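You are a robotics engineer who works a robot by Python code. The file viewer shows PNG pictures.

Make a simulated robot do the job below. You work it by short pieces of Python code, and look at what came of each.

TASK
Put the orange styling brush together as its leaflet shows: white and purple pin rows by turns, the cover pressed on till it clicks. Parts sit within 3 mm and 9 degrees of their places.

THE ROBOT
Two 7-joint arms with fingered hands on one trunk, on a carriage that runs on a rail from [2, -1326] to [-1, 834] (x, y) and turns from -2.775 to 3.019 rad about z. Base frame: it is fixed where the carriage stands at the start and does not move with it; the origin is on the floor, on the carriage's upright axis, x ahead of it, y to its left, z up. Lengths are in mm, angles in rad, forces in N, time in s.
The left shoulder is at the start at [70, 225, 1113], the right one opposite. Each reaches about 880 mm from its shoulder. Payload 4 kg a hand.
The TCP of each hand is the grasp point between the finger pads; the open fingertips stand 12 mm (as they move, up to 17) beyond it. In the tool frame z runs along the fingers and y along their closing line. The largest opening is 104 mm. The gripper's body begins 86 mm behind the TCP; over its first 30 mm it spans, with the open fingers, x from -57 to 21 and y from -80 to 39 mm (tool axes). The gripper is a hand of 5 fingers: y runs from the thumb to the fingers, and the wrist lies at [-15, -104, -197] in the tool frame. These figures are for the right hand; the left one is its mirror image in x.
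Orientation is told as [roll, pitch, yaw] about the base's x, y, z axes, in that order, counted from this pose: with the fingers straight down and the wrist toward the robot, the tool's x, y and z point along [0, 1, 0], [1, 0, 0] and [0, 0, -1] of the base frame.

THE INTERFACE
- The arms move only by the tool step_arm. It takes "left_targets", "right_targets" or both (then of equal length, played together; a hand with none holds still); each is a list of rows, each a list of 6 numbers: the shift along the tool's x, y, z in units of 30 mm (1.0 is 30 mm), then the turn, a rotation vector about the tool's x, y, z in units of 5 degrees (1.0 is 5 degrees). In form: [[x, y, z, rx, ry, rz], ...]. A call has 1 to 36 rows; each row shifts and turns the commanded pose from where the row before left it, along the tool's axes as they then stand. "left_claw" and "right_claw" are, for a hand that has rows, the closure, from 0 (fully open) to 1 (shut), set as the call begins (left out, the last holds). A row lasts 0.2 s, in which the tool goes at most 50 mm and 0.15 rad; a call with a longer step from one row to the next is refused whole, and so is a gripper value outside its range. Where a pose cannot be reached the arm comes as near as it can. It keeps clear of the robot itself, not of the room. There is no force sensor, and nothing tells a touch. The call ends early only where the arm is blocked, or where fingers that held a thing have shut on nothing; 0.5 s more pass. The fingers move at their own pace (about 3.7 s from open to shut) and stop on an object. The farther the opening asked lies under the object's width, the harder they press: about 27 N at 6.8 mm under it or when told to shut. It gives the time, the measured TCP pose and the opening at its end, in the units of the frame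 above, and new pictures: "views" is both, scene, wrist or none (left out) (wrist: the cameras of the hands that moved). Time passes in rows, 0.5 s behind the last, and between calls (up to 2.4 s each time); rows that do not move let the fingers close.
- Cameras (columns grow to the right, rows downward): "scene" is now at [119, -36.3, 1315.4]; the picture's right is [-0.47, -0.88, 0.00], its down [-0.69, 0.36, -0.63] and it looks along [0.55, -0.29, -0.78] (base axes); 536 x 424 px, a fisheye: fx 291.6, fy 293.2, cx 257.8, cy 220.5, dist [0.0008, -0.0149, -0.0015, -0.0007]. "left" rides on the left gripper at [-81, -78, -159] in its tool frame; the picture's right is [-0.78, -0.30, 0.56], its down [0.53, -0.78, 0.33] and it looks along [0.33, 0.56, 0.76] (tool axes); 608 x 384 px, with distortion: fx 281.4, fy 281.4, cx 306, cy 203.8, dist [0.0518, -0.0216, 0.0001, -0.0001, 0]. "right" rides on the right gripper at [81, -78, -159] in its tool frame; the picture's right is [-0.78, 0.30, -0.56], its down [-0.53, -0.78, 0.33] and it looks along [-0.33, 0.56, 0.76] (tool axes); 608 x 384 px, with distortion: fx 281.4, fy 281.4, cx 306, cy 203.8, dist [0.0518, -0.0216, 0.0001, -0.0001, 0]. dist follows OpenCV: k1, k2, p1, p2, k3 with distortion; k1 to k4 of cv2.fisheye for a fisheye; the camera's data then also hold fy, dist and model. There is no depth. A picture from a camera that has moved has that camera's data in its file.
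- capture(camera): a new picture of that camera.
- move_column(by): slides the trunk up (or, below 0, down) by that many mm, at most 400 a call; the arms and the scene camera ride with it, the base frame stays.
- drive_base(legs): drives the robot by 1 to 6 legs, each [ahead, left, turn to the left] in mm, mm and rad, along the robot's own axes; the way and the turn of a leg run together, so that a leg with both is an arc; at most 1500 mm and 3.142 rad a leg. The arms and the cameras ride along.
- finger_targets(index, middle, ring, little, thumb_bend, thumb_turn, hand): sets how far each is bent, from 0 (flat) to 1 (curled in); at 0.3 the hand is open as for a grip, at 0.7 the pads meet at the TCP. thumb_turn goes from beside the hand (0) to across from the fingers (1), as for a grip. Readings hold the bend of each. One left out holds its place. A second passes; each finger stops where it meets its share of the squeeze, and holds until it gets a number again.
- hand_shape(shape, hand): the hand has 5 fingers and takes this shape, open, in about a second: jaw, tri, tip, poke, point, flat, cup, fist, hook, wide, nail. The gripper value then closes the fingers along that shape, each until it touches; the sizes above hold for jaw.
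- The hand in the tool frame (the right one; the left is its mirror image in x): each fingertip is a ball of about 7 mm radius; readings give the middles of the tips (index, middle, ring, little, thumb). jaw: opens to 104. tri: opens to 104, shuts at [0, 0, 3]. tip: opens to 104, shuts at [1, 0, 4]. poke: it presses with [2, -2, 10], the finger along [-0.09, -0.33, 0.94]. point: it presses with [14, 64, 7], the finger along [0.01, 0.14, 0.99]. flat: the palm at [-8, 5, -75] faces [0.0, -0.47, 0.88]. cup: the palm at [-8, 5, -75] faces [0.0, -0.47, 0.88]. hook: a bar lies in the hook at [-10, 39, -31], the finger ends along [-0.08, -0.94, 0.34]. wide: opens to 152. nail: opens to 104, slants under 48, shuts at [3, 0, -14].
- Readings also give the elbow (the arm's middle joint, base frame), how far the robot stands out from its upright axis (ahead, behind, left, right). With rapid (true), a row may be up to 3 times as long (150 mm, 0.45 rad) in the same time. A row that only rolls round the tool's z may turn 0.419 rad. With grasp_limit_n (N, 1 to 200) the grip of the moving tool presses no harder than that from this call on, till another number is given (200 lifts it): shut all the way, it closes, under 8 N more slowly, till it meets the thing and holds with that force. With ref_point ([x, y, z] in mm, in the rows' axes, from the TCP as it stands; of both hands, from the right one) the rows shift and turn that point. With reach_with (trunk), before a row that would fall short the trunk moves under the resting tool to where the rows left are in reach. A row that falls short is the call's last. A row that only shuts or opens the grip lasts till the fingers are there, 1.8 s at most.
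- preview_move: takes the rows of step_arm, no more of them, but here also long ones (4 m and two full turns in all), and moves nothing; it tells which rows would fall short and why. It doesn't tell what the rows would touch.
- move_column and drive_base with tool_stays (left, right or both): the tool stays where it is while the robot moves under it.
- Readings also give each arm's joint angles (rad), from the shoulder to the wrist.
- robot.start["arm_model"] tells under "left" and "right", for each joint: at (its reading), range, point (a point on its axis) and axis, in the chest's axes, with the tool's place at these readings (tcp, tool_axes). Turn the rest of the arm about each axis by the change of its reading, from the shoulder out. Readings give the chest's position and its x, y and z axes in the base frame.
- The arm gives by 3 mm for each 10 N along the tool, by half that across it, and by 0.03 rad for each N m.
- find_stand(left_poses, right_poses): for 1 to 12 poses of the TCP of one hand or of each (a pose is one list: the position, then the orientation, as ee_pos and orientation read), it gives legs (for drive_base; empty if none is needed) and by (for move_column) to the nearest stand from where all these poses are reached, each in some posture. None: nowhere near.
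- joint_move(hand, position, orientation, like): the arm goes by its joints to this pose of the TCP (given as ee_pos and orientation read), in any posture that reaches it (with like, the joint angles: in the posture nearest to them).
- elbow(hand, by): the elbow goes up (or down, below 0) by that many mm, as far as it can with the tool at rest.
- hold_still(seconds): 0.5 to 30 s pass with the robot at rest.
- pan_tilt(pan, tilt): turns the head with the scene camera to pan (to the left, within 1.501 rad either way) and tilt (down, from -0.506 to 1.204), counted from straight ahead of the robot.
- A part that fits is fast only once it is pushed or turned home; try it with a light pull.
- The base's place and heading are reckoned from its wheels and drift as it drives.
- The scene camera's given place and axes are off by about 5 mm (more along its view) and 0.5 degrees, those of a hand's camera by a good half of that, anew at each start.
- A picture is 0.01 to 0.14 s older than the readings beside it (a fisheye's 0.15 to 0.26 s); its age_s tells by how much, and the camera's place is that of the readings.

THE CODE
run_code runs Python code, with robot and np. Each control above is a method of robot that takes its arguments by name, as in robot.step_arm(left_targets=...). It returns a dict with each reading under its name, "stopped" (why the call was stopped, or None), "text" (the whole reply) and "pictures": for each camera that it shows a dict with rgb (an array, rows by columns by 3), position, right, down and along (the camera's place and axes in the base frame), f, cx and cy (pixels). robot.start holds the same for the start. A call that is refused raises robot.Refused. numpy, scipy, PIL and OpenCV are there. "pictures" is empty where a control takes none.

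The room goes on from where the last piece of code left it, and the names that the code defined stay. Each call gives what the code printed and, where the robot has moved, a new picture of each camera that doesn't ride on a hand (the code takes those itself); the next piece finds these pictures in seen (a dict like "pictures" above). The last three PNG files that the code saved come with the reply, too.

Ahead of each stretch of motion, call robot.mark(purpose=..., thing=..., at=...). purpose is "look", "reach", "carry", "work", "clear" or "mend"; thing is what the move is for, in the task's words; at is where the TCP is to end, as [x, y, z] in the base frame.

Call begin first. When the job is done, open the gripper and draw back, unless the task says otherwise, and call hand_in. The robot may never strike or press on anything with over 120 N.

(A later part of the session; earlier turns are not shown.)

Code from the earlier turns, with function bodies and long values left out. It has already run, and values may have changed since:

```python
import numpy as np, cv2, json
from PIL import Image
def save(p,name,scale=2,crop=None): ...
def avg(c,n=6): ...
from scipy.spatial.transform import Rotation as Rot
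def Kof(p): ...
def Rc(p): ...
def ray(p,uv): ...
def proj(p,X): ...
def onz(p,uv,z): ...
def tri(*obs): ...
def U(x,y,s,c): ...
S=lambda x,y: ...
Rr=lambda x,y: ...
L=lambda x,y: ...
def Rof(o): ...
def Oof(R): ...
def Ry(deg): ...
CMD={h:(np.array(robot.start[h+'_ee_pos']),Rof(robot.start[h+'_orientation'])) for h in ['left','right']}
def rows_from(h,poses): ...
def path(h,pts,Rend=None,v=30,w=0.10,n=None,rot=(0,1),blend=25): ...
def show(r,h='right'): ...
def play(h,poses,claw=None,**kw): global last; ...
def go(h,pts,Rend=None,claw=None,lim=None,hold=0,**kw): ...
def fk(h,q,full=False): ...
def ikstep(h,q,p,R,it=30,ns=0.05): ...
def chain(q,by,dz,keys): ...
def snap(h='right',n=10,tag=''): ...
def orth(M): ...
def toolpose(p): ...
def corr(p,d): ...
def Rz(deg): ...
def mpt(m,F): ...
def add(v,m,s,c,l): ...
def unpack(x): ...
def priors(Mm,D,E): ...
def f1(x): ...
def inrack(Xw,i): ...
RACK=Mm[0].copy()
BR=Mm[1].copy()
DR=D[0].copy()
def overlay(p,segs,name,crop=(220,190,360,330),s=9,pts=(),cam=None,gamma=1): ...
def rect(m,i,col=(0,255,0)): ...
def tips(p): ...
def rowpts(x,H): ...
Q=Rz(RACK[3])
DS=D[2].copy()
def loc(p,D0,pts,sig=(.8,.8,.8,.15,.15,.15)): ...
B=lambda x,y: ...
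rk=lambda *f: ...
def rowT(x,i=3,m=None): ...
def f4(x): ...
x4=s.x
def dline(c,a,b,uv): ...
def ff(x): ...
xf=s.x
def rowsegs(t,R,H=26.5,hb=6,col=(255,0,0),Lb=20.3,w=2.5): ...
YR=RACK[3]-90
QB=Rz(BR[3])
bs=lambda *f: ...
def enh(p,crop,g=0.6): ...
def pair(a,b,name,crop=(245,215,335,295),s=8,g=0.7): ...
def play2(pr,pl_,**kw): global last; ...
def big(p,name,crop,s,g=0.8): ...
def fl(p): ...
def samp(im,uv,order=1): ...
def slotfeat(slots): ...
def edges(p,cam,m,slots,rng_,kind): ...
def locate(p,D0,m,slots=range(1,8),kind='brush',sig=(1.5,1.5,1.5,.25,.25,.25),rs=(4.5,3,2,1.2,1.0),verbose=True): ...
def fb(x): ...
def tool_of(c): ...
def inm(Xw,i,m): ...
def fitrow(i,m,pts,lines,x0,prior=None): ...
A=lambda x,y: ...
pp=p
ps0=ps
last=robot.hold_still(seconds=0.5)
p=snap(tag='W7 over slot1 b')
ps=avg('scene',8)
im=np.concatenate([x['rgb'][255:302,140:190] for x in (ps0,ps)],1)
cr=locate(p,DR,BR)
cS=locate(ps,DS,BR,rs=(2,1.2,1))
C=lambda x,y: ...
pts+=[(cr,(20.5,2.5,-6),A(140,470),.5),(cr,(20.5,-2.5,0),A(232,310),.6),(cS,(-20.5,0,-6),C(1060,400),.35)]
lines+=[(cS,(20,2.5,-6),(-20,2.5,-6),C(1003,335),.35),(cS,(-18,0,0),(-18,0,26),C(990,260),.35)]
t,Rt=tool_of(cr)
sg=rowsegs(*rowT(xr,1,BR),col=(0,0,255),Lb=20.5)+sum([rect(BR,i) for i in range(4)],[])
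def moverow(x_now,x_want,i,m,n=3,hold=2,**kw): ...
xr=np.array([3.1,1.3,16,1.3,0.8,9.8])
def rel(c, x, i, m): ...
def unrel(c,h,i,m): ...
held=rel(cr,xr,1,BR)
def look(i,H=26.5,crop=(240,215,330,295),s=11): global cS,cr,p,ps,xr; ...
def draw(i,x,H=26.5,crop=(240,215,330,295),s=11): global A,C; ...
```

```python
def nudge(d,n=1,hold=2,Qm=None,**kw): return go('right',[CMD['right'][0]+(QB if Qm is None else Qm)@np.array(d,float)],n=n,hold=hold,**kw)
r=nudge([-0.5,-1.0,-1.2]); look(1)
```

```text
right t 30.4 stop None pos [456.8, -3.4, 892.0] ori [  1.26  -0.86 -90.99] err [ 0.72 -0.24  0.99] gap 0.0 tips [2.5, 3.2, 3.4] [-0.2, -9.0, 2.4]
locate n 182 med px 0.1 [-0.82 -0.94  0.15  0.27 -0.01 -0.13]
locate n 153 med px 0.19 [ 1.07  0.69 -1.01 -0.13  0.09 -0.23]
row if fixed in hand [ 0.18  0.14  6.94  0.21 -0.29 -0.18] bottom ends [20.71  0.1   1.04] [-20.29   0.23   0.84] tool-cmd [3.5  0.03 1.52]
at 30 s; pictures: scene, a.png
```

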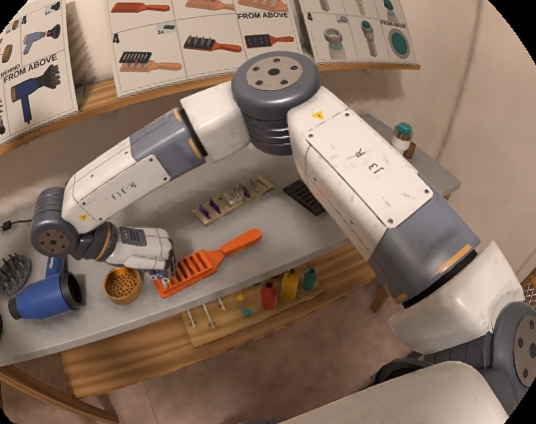

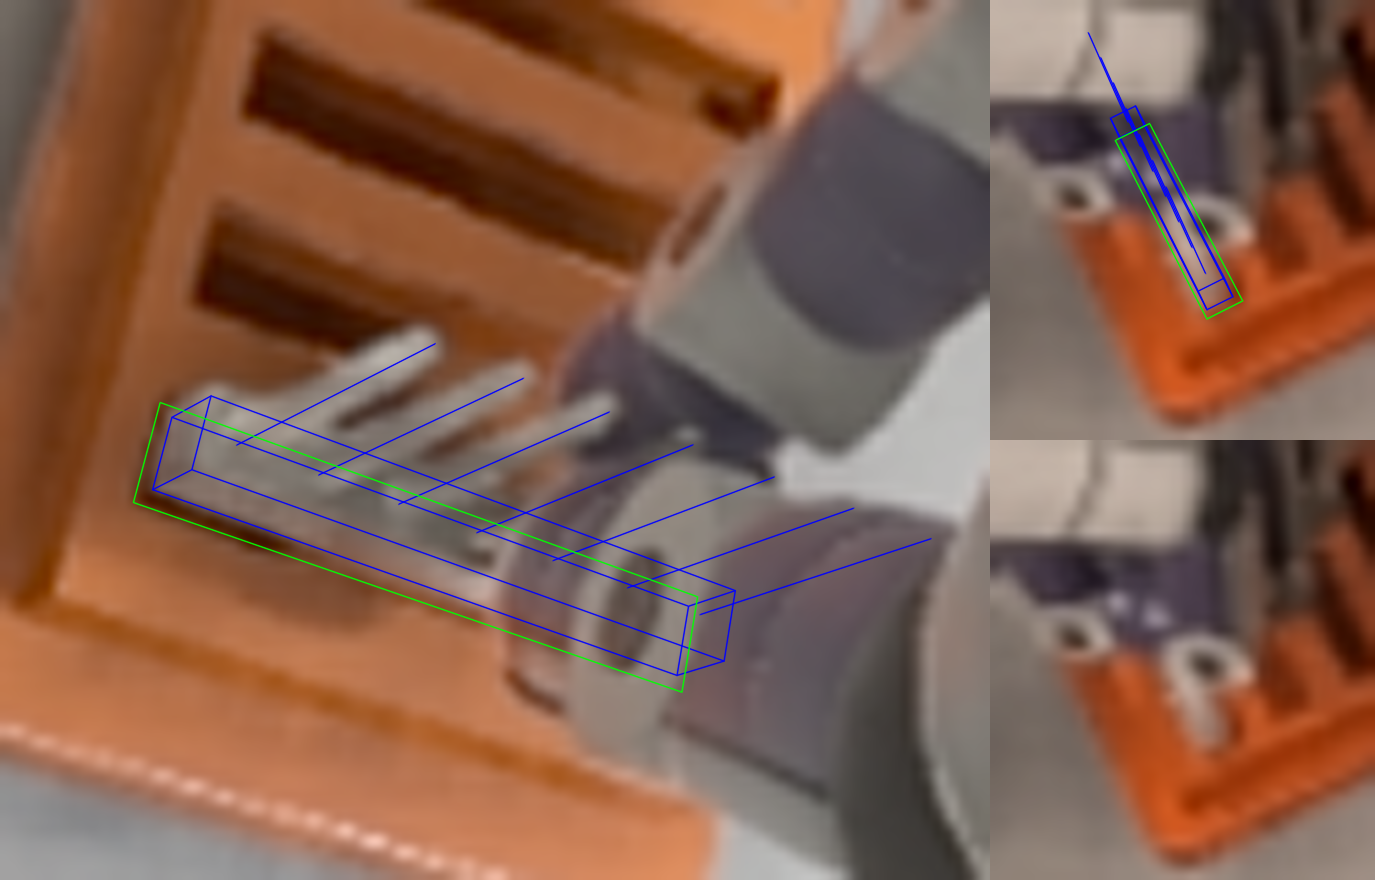

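```python
r=nudge([-0.1,0,-4.0],n=2); look(1)
```

```text
right t 31.3 stop None pos [457.2, -1.8, 886.9] ori [  1.15  -1.09 -91.21] err [ 1.22  1.38 -0.11] gap 0.0 tips [2.5, 3.2, 3.4] [-0.2, -9.0, 2.4]
locate n 168 med px 0.11 [-2.88 -0.62  0.2   0.3  -0.   -0.08]
locate n 142 med px 0.19 [ 0.95  0.65 -1.36 -0.14  0.11 -0.16]
row if fixed in hand [ 0.44  0.11  2.71  0.19 -0.34 -0.22] bottom ends [20.97  0.05 -3.17] [-20.03   0.2   -3.41] tool-cmd [3.83 0.05 1.29]
at 31 s; pictures: scene, a.png
```

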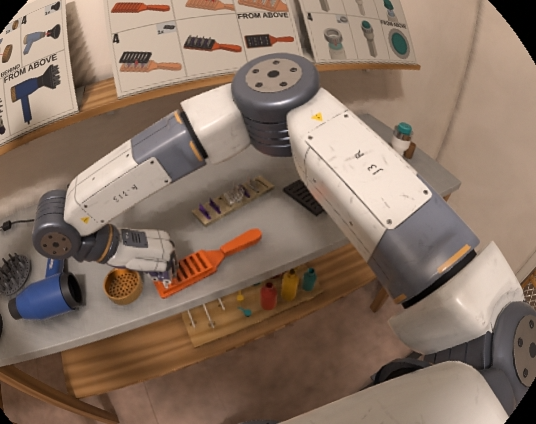

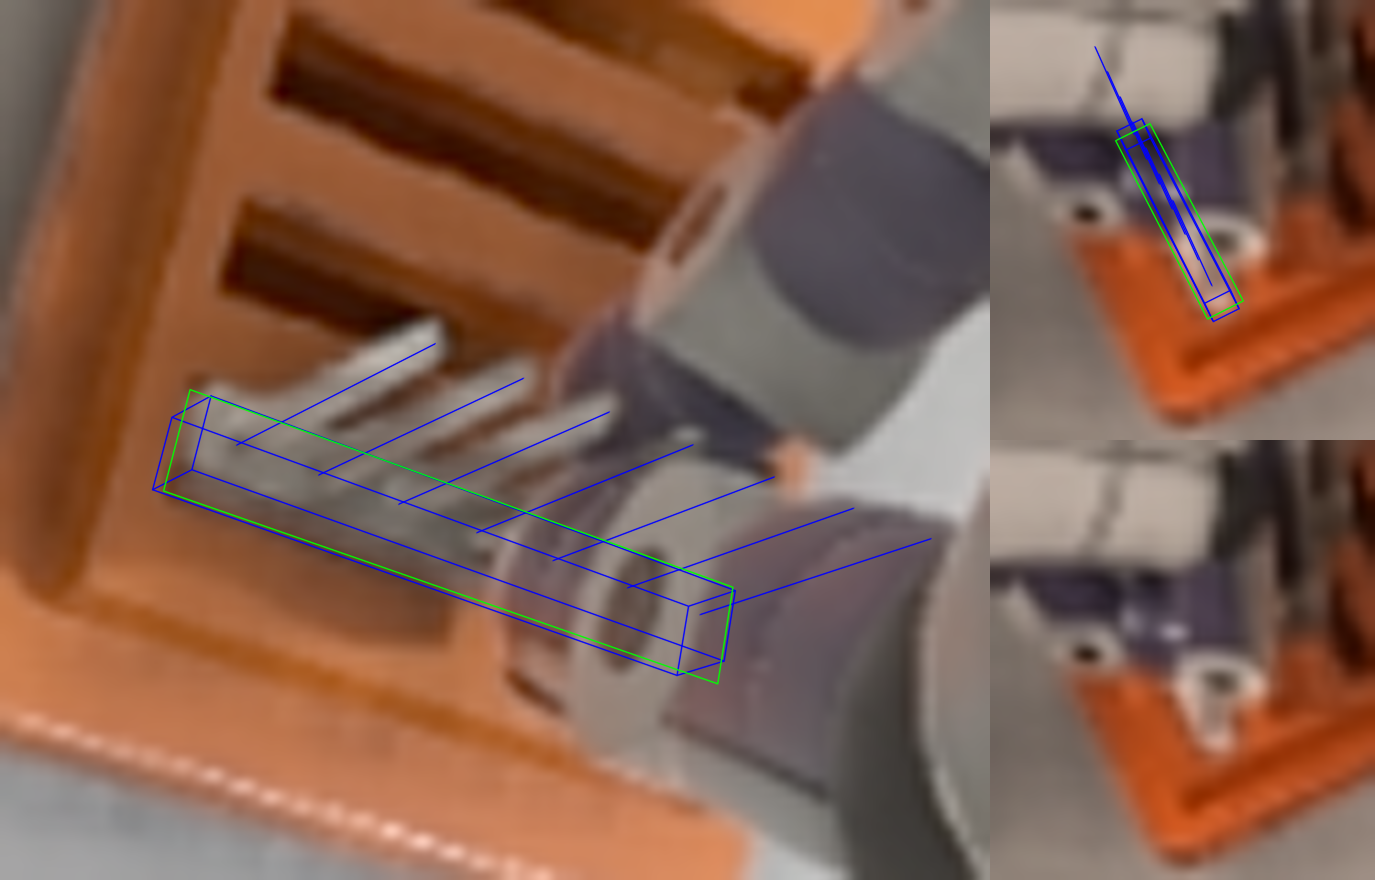

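```python
pp=p
r=nudge([-0.3,0,-3.6],n=2); look(1); pair(pp,p,'b.png',crop=(245,230,325,285),s=8)
```

```text
right t 32.2 stop None pos [458.1, -3.6, 884.5] ori [  1.15  -1.03 -91.16] err [ 2.42 -0.38  1.09] gap 0.0 tips [2.5, 3.2, 3.4] [-0.2, -9.0, 2.4]
locate n 169 med px 0.1 [-1.18 -1.14 -0.67  0.29  0.05 -0.1 ]
locate n 136 med px 0.2 [ 0.89  0.71 -0.77 -0.15  0.11 -0.12]
row if fixed in hand [ 0.4   0.04 -0.51  0.15 -0.36 -0.23] bottom ends [20.94 -0.02 -6.38] [-20.06   0.14  -6.64] tool-cmd [4.09 0.04 1.67]
at 32 s; pictures: scene, a.png, b.png
```

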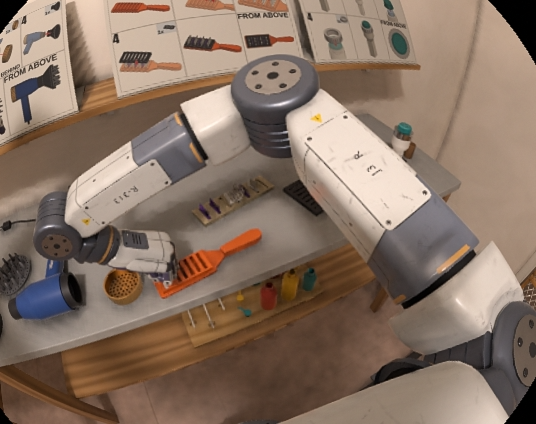

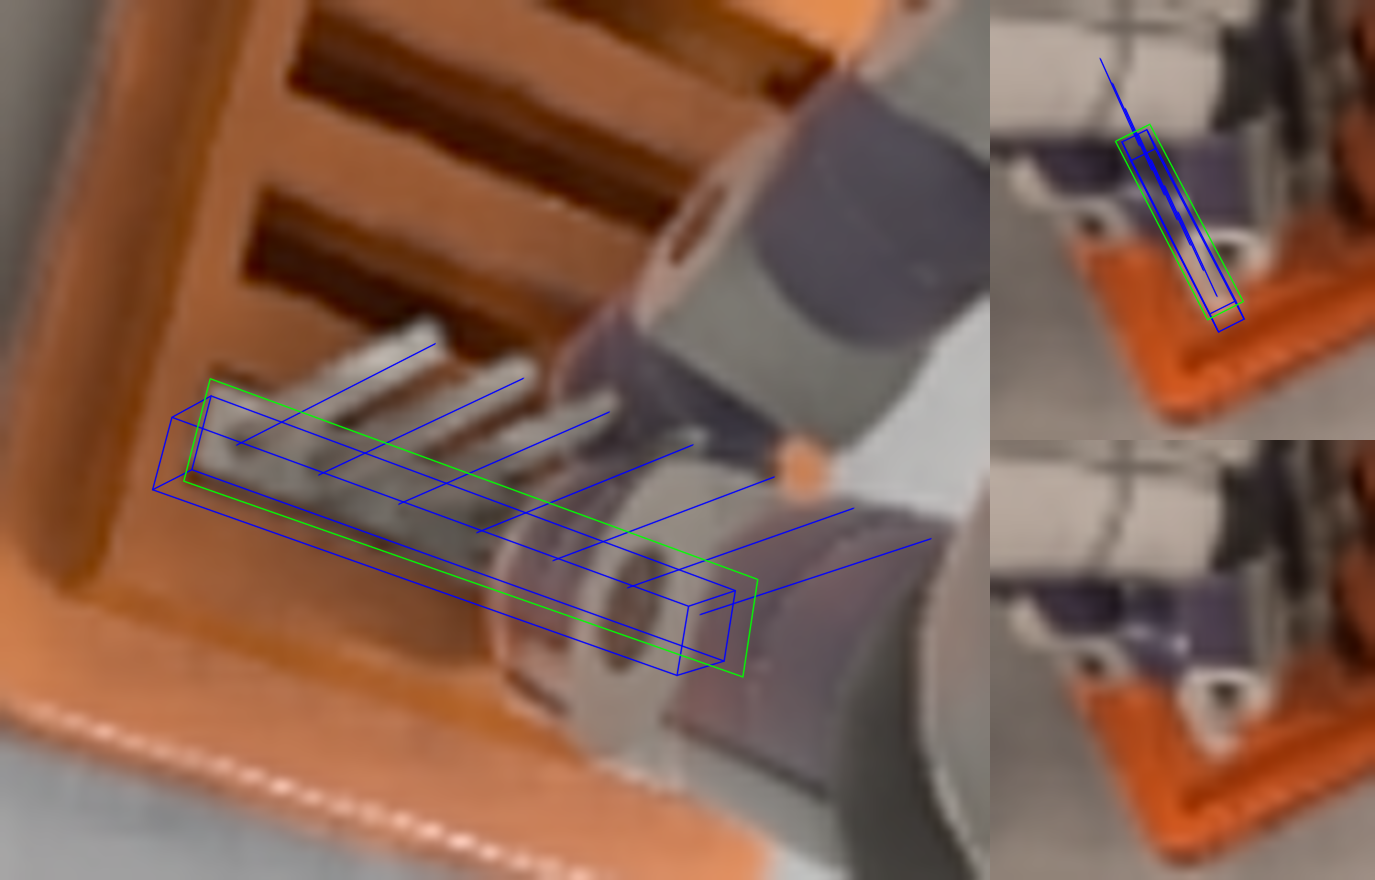

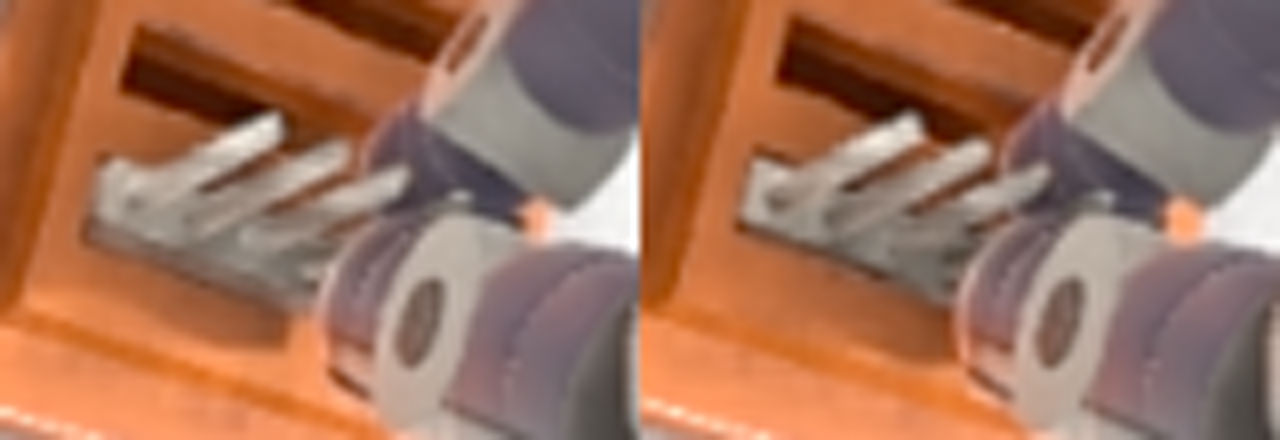

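```python
pp=p
robot.mark(purpose="work", thing="white pin row", at=(CMD['right'][0]+[0,0,-1.3]).tolist())
r=nudge([0,0,-1.3]); look(1); pair(pp,p,'b.png',crop=(245,230,325,285),s=8)
```

```text
right t 32.9 stop None pos [457.5, -1.5, 883.7] ori [  1.15  -1.03 -91.16] err [1.82 1.72 1.59] gap 0.0 tips [2.5, 3.2, 3.4] [-0.2, -9.0, 2.4]
locate n 171 med px 0.1 [-1.66 -0.48 -0.12  0.19 -0.02 -0.04]
locate n 136 med px 0.21 [ 0.94  0.66 -0.68 -0.16  0.1  -0.11]
row if fixed in hand [ 0.52  0.33 -0.78  0.24 -0.4  -0.21] bottom ends [21.06  0.27 -6.64] [-19.94   0.43  -6.92] tool-cmd [4.16 0.3  2.7 ]
at 33 s; pictures: scene, a.png, b.png
```

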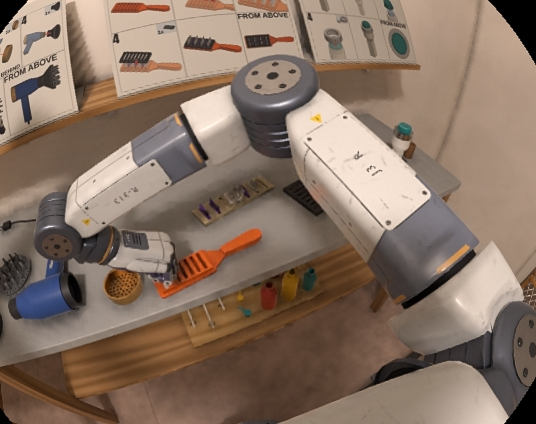

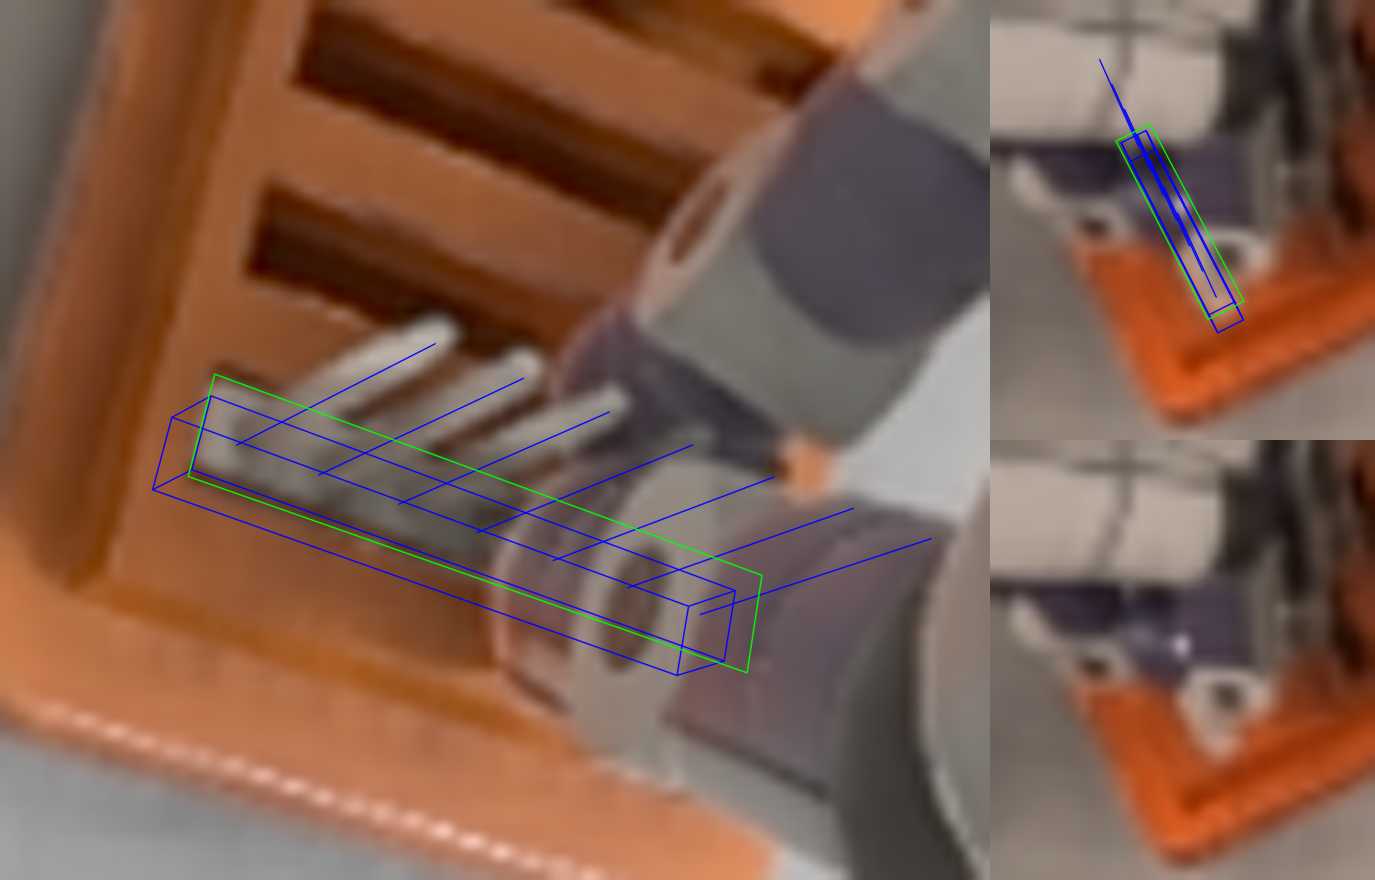

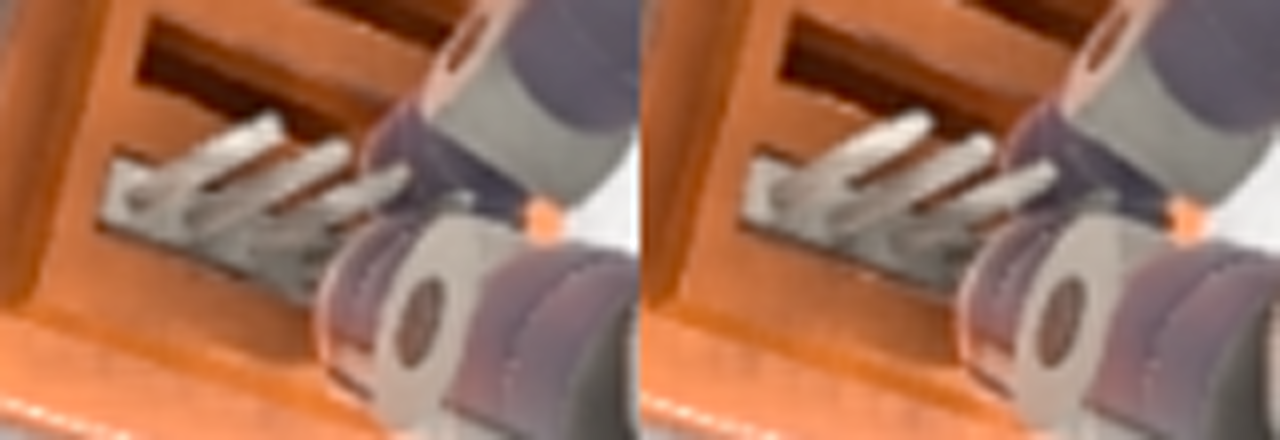

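```python
robot.mark(purpose="clear", thing="white pin row", at=(CMD['right'][0]+[0,0,24]).tolist())
r=play('right',[CMD['right']],claw=0.88)
p0=snap(); 
r=nudge([0,0,24],n=2,hold=0)
p=snap(); cr=locate(p,DR,BR)
pair(p0,p,'b.png',crop=(225,215,335,315),s=6)
```

```text
right t 34.3 stop None pos [457.3, -3.5, 882.4] ori [  0.97  -1.09 -91.1 ] err [ 1.62 -0.28  0.29] gap 10.7 tips [-0.1, 12.4, 4.8] [-0.5, -15.6, 2.8]
right t 35.2 stop None pos [456.0, -3.6, 907.1] ori [  1.15  -1.03 -91.27] err [ 0.32 -0.38  0.99] gap 10.3 tips [-0.1, 12.4, 4.8] [-0.5, -15.6, 2.8]
locate n 192 med px 0.1 [-0.89 -1.03 -0.17  0.27  0.03 -0.16]
at 35 s; pictures: scene, b.png
```

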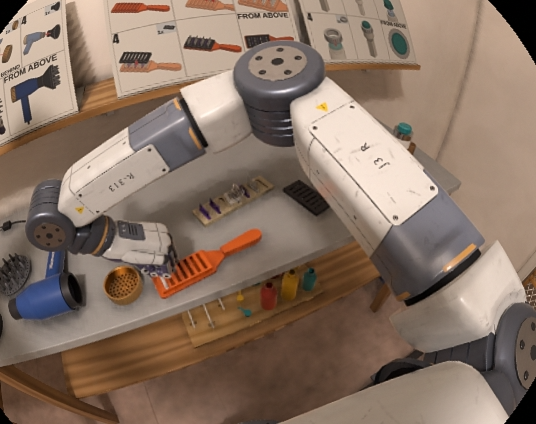

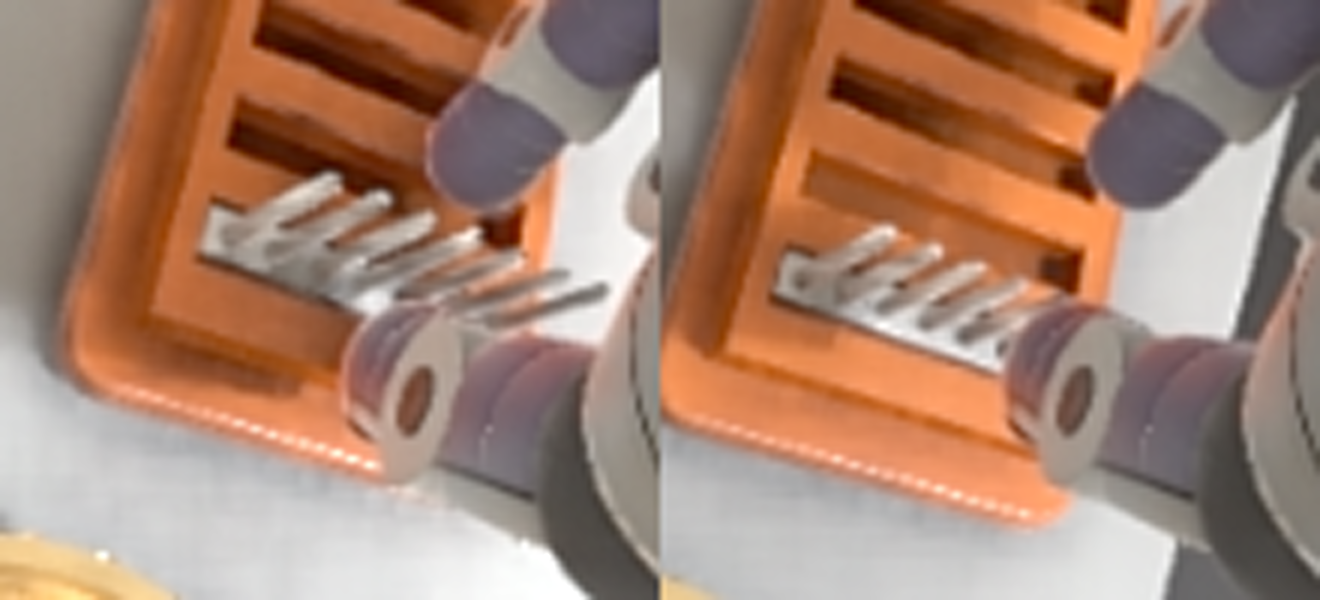

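```python
tgt=rk(6,0,0)+Q@[-2,0,43]
robot.mark(purpose="reach", thing="second white pin row", at=(rk(6,0,0)+Q@[-2,0,21.5]).tolist())
r=go('right',[(CMD['right'][0]+tgt)/2+[0,0,14],tgt],Ry(YR-6),v=38,blend=150,hold=1)
p=snap(tag='over W6'); cr=locate(p,DR,RACK,slots=[5,6,7],kind='rack',rs=(3,2,1.2,1))
t,Rt=tool_of(cr); print('tool-cmd',Q.T@(t-CMD['right'][0]),'tips',inm(np.array(last['right_fingertips'])[[0,4]]@Rt.T+t,6,RACK))
sg=rowsegs(*rowT(xf))+rowsegs(*rowT(x4,4),col=(0,0,255))+sum([rect(RACK,i) for i in (0,3,5,6,7)],[])
overlay(p,sg,'a.png',crop=(180,205,330,384),cam=cr,s=6,gamma=.8); big(p,'b.png',(185,295,300,384),11)
```

```text
right t 38.1 stop None pos [629.4, -268.6, 904.5] ori [ -0.34  -0.06 -81.65] err [-0.38 -0.29  0.47] gap 10.3 tips [-0.1, 12.4, 4.8] [-0.5, -15.6, 2.8]
locate n 63 med px 0.13 [-0.62  0.09  1.51  0.19 -0.02 -0.05]
tool-cmd [ 1.6  -0.79  1.71] tips [[ -1.79 -13.13  39.95]
 [  0.69  14.77  41.86]]
at 38 s; pictures: scene, a.png, b.png
```

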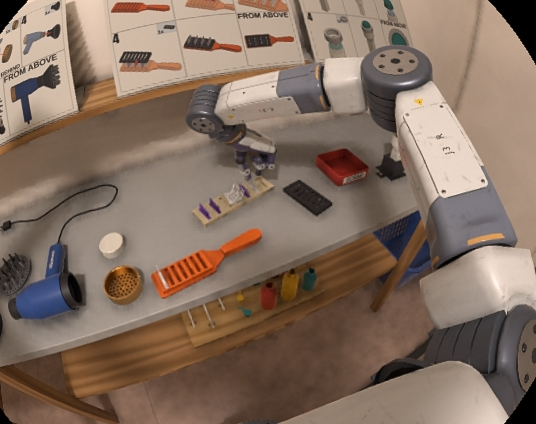

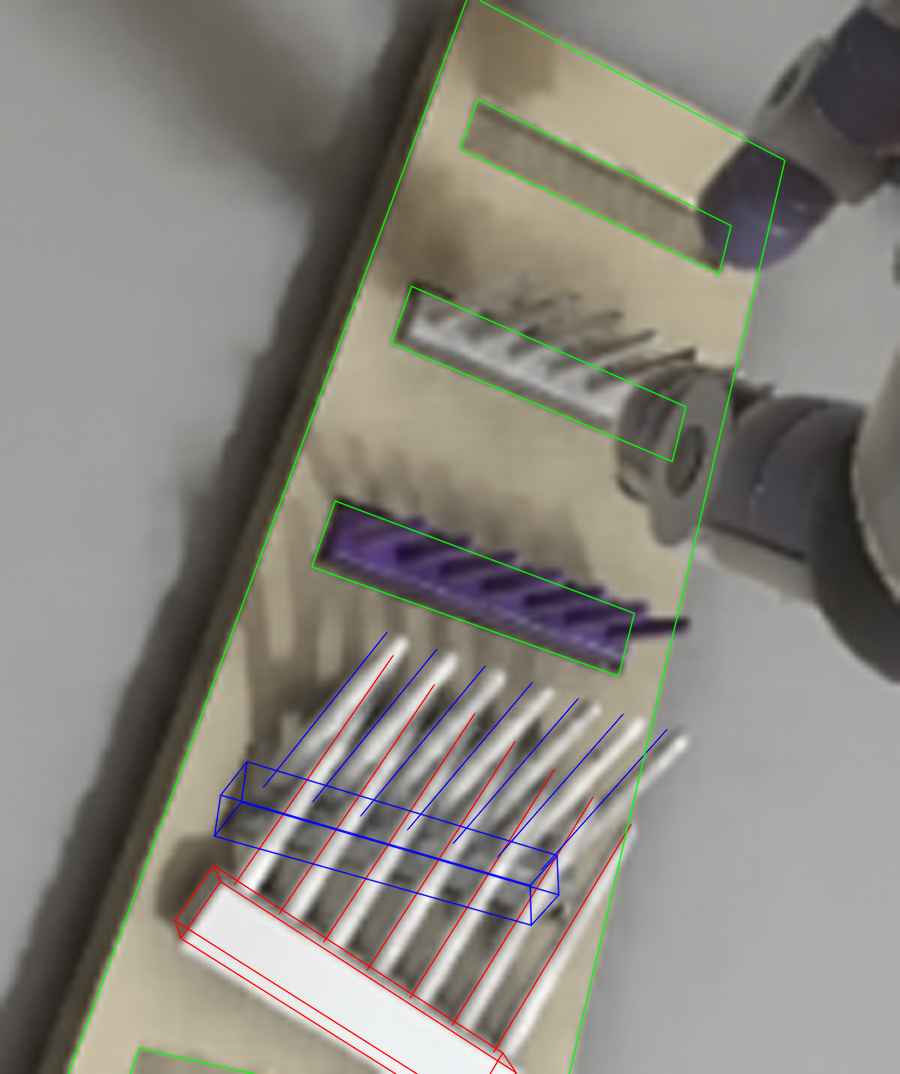

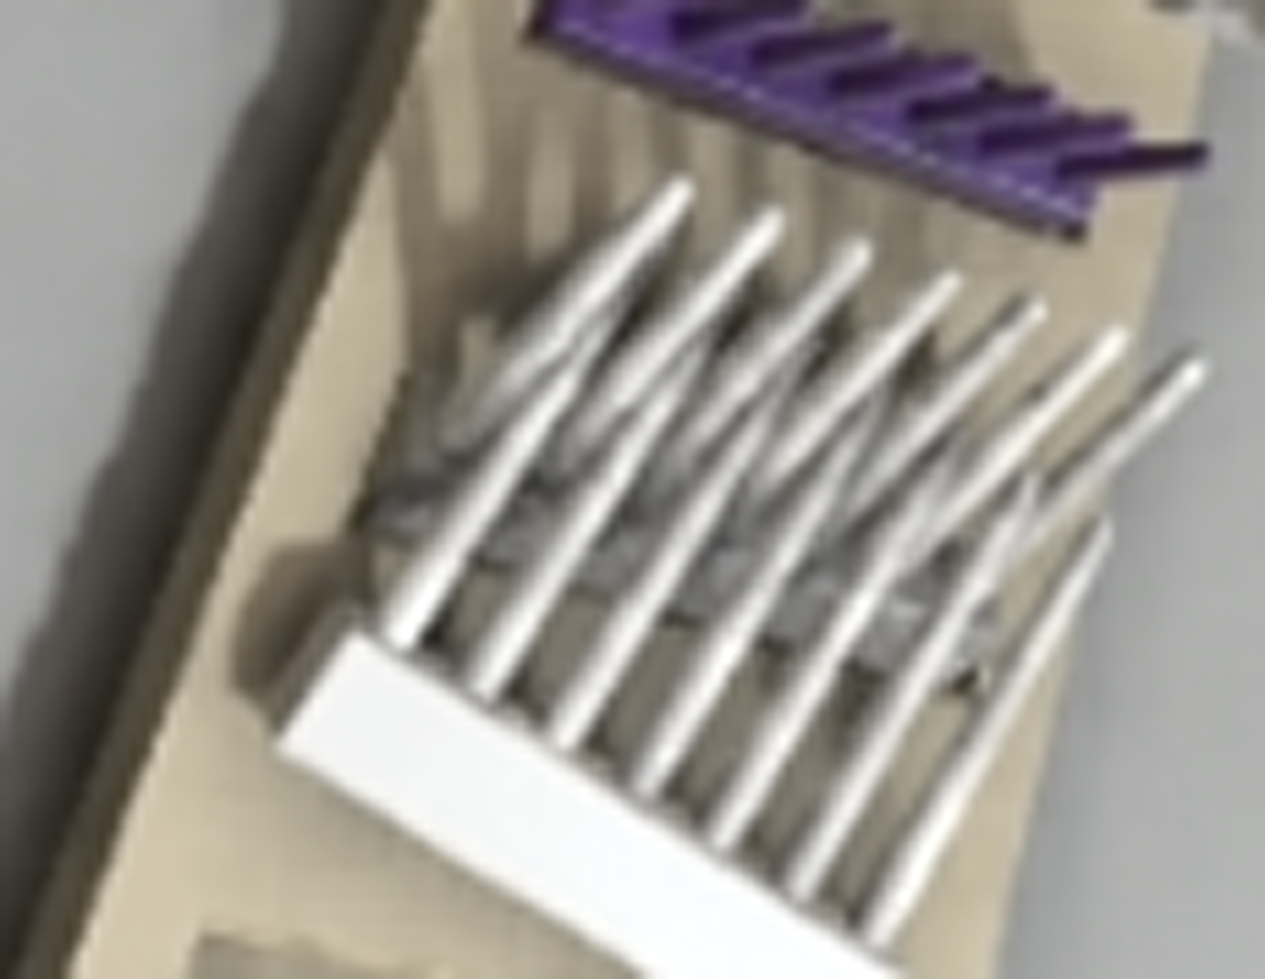

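```python
pW6,cW6=p,cr
r=nudge([0,-0.6,-22.5],n=3,hold=0,Qm=Q)
r=play('right',[CMD['right']],claw=1.0,grasp_limit_n=4)
p0=snap()
robot.mark(purpose="carry", thing="second white pin row", at=(bs(3,0,0)+[-4,0,19]).tolist())
r=nudge([0,0,14],n=2,hold=0,Qm=Q)
p=snap(); pair(p0,p,'a.png')
```

```text
right t 39.1 stop None pos [630.9, -269.7, 882.8] ori [ -0.34  -0.06 -81.65] err [ 0.98 -0.81  1.27] gap 10.3 tips [-0.1, 12.4, 4.8] [-0.5, -15.6, 2.8]
right t 40.1 stop None pos [630.7, -269.7, 882.8] ori [ -0.29  -0.11 -81.65] err [ 0.78 -0.81  1.27] gap 0.0 tips [1.7, 6.1, 5.2] [-0.3, -7.2, 2.4]
right t 40.9 stop None pos [630.3, -269.9, 895.6] ori [ -0.29  -0.11 -81.65] err [ 0.38 -1.01  0.07] gap 0.0 tips [1.7, 6.1, 5.2] [-0.3, -7.2, 2.4]
at 41 s; pictures: scene, a.png
```

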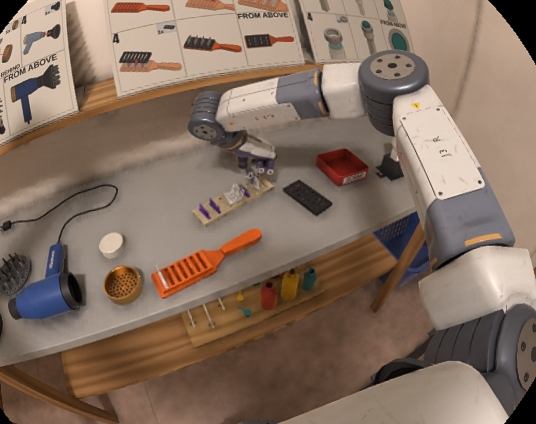

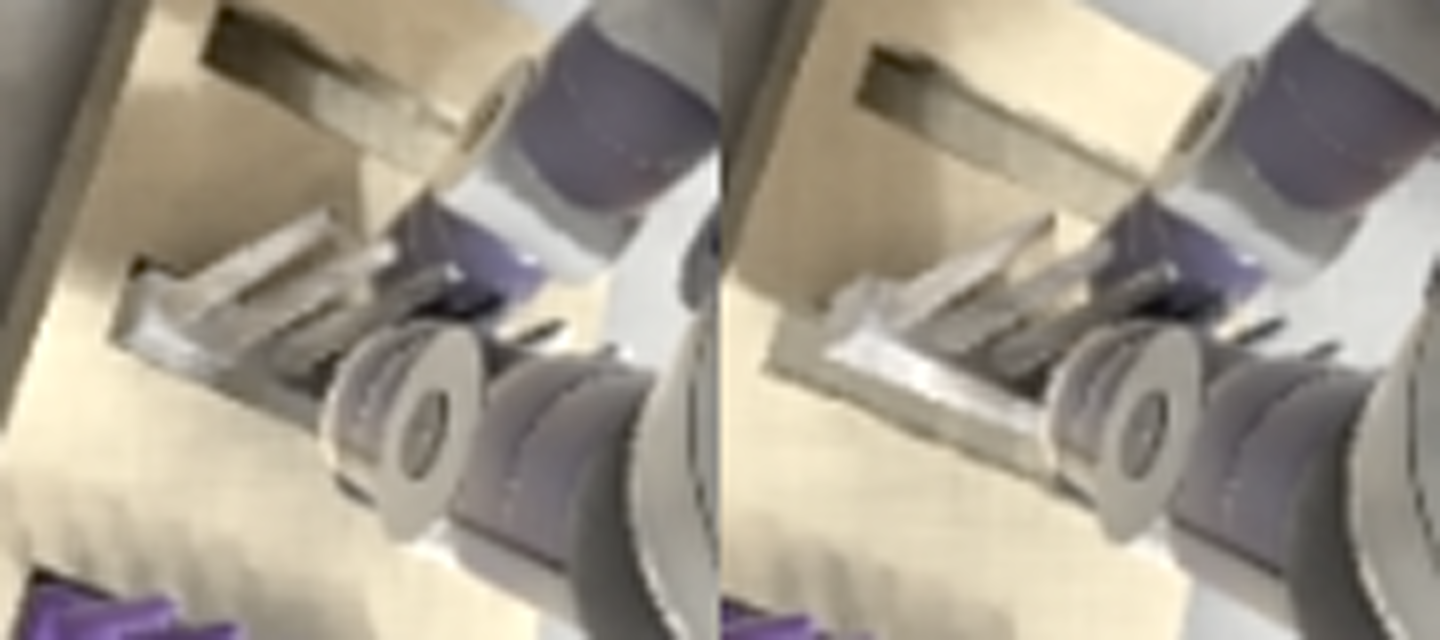

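```python
b=CMD['right'][0]; tgt=np.array([456,-2.2,895.5])+QB@[0,-28,0]
r=go('right',[b+Q@[-55,0,20],tgt+QB@[12,-30,12],tgt],Ry(-89),v=34,rot=(0.1,0.9),blend=25,hold=2)
look(3); big(p,'b.png',(245,230,325,285),16); print(last['right_fingertips'])
```

```text
right t 44.2 stop None pos [459.5, -30.4, 895.8] ori [ -0.17  -0.23 -88.87] err [-0.67 -0.51  0.3 ] gap 0.0 tips [1.7, 6.1, 5.2] [1.5, -7.6, 3.1]
locate n 142 med px 0.11 [-0.4  -1.11  0.31  0.15  0.18 -0.13]
locate n 123 med px 0.2 [ 0.83  0.69  0.39 -0.2   0.08 -0.04]
row if fixed in hand [-0.64  1.61 11.2   1.32  0.91  1.98] bottom ends [19.74  2.46  4.87] [-21.23   1.04   5.53] tool-cmd [ 3.13 -0.02  1.3 ]
[[1.7, 6.1, 5.2], [-7.7, -2.7, -54.2], [-24.9, -5.7, -62.4], [-35.7, -6.7, -67.9], [1.5, -7.6, 3.1]]
at 44 s; pictures: scene, a.png, b.png
```

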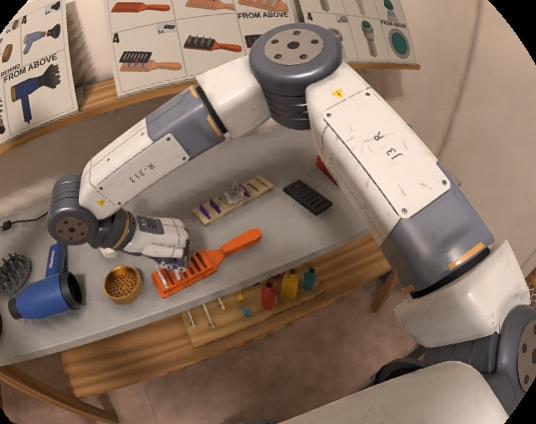

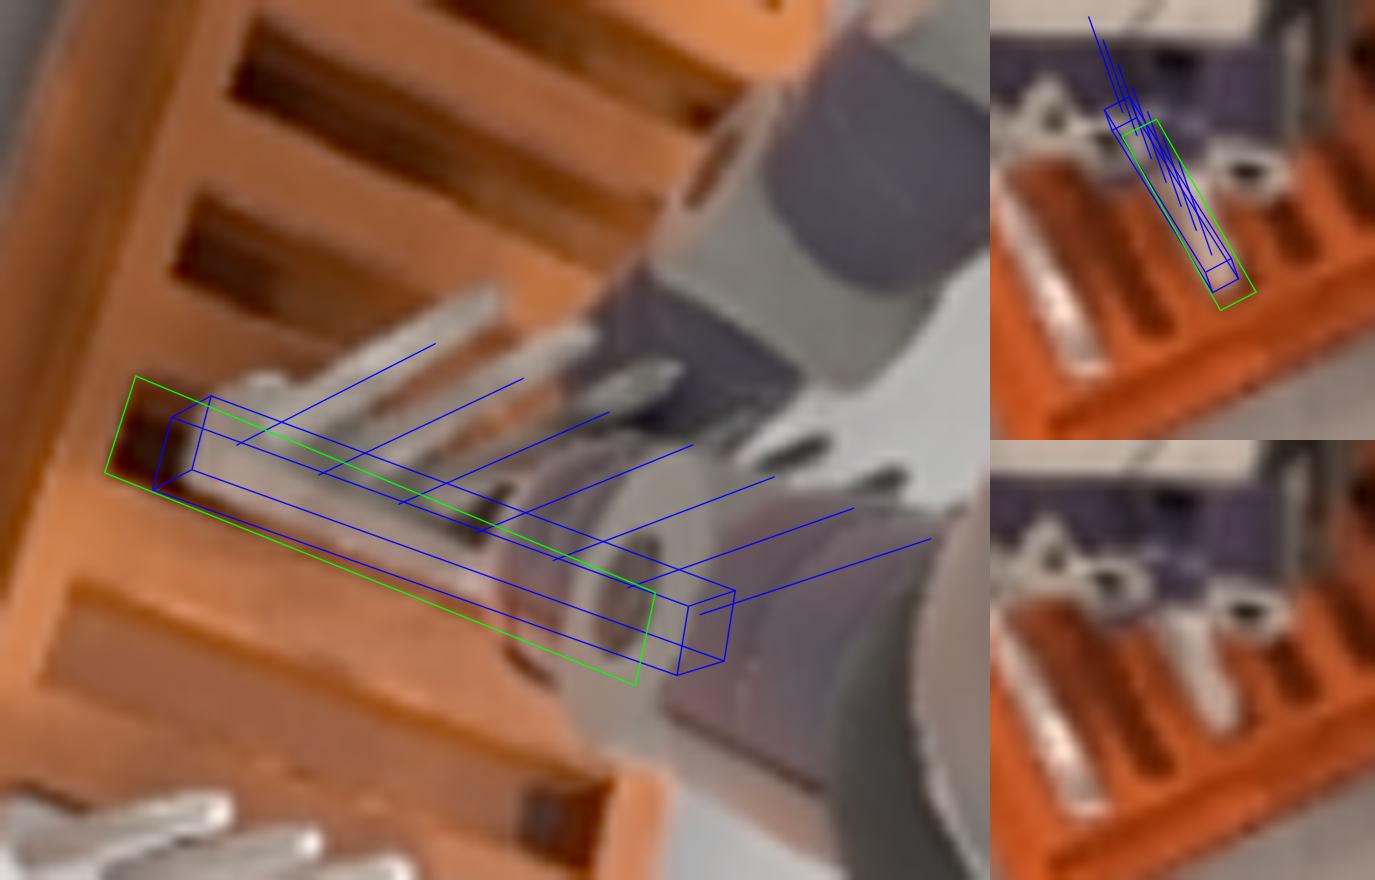

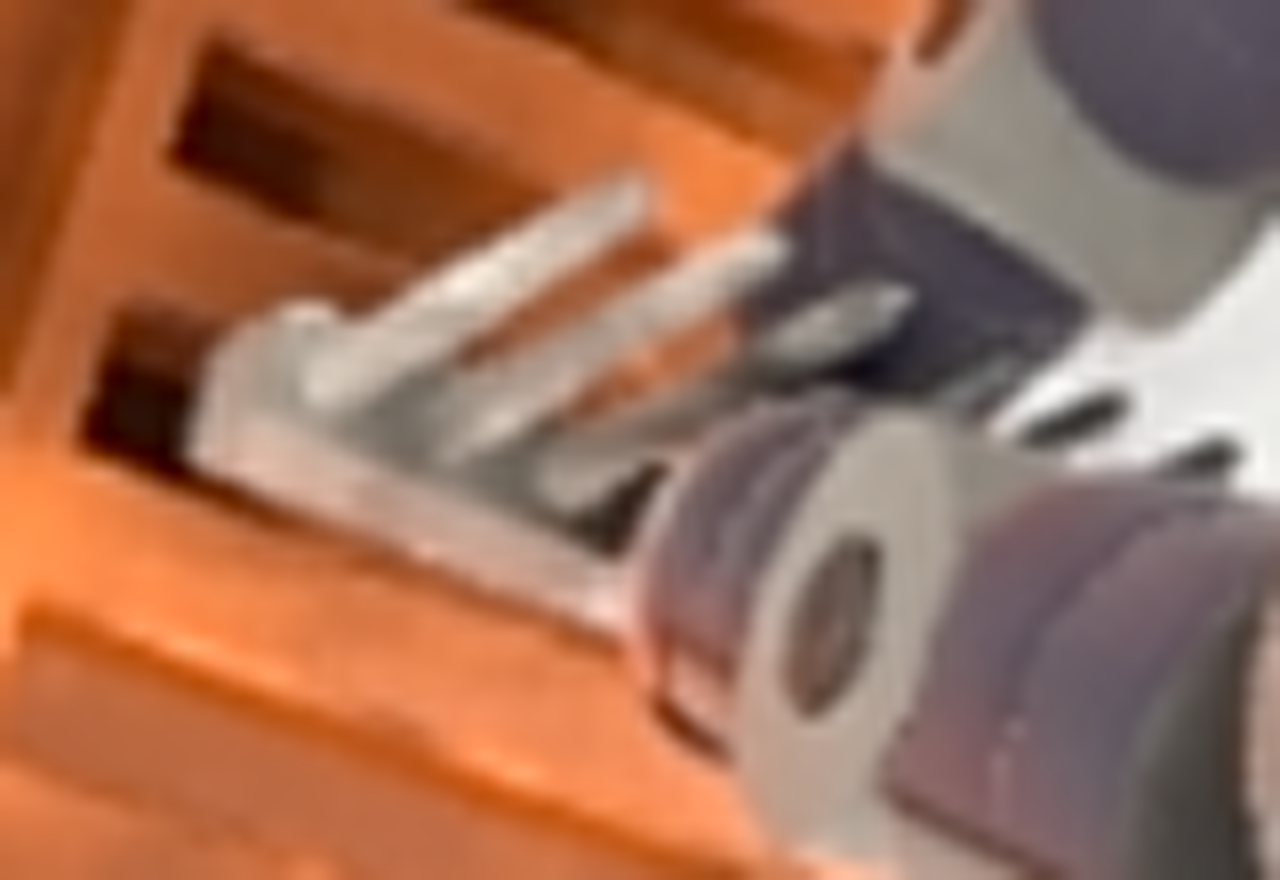

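```python
Bg=lambda x,y:U(x,y,16,(245,230)); w=2.9; Lb=20.8
rowsegs.__defaults__=(26.5,6,(255,0,0),20.8,2.9)
pts=[(cr,(18-6*k,0,26.5),Bg(*xy),.3) for k,xy in [(0,(634,196)),(1,(768,247)),(2,(895,301)),(4,(1114,406)),(5,(1224,456))]]
pts+=[(cr,(Lb,w,-6),Bg(180,460),.5),(cr,(Lb,-w,0),Bg(296,292),.6),(cS,(-Lb,0,-6),C(1228,730),.35)]
lines=[(cr,(20,w,-6),(-20,w,-6),Bg(*xy),.3) for xy in [(260,496),(590,634)]]
lines+=[(cr,(18,0,0),(18,0,26),Bg(400,345),.3),(cr,(12,0,0),(12,0,26),Bg(530,395),.3)]
lines+=[(cS,(20,w,-6),(-20,w,-6),C(1178,675),.35),(cS,(-18,-1.3,0),(-18,-1.3,26),C(1217,640),.35)]
xr=fitrow(3,BR,pts,lines,[0,0,12,0,0,0]); held=rel(cr,xr,3,BR)
t,Rt=tool_of(cr); print('tips',inm(np.array(last['right_fingertips'])[[0,4]]@Rt.T+t,3,BR))
draw(3,xr)
```

```text
row [-2.58  0.82 11.92  6.55 -0.68  0.45] sd [0.47 0.24 0.65 0.48 0.85 0.56] 
 res [ 2.17 -0.48 -0.2   0.39 -1.81  0.34  0.31  0.02  0.36 -0.01  0.93  0.97 -1.56  1.72  0.09  1.12 -0.14  1.07  0.4   1.81 -0.66  0.79] 
 bottom ends [17.98  1.67  6.2 ] [-23.02   1.35   5.72]
tips [[-1.98 -6.74 27.34]
 [-0.41  6.87 29.39]]
at 44 s; pictures: a.png
```

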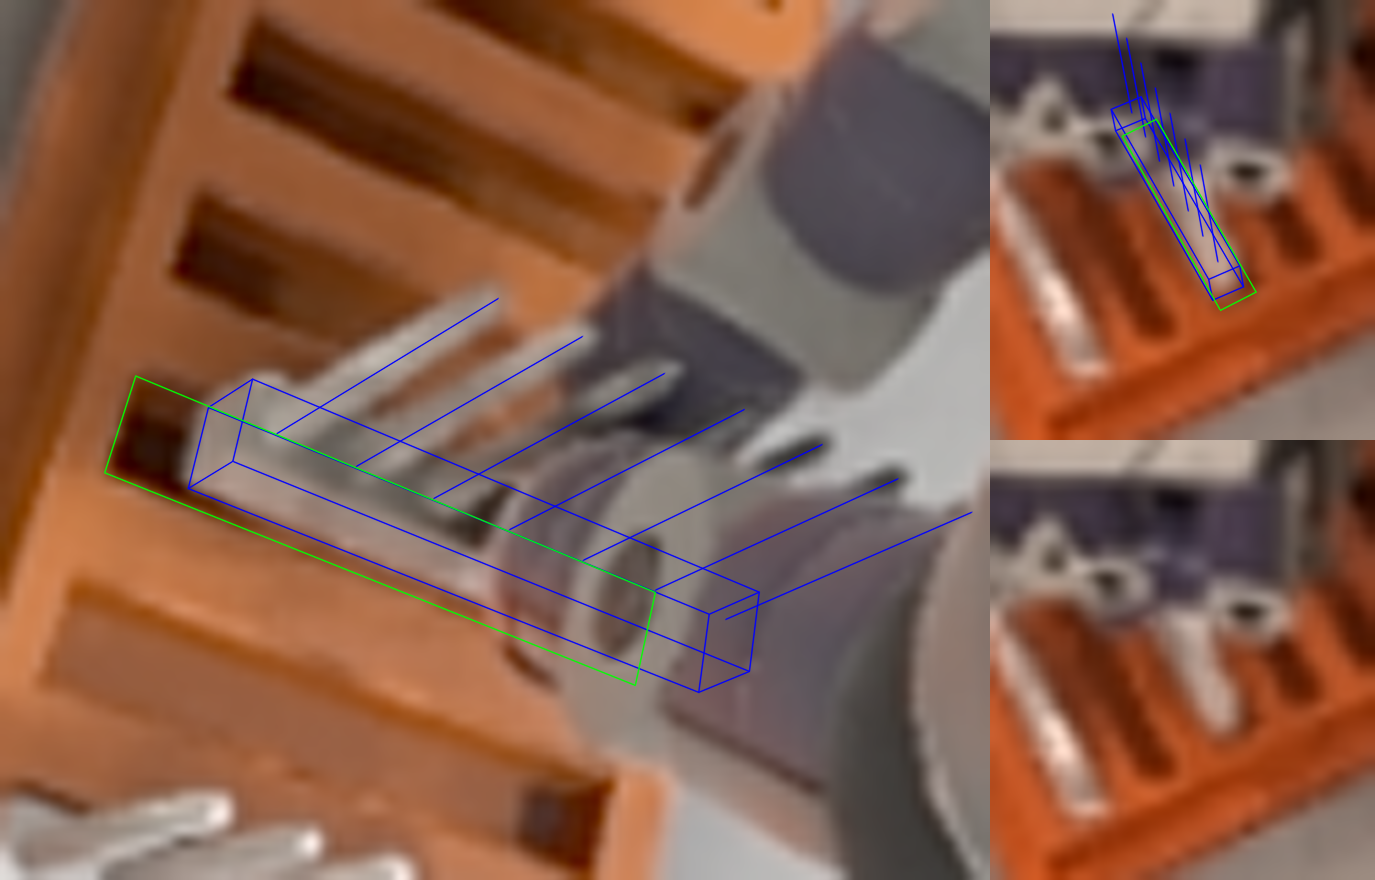

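```python
r=moverow(xr,[-0.2,-0.1,7.0,1.2,0,0],3,BR,n=2); look(3)
```

```text
right t 45.1 stop None pos [461.9, -29.5, 890.8] ori [  0.11  -5.27 -89.44] err [-0.72 -0.9   0.19] gap 0.0 tips [1.7, 6.1, 5.2] [1.5, -7.6, 3.1]
locate n 124 med px 0.11 [-1.23 -1.53  0.12  0.24  0.   -0.2 ]
locate n 129 med px 0.21 [ 0.44  1.15  0.29 -0.14  0.07 -0.12]
row if fixed in hand [-0.42 -1.57  6.44  1.35 -0.2   0.02] bottom ends [20.11 -1.42  0.52] [-20.89  -1.44   0.38] tool-cmd [ 3.08 -1.47  0.75]
at 45 s; pictures: scene, a.png
```

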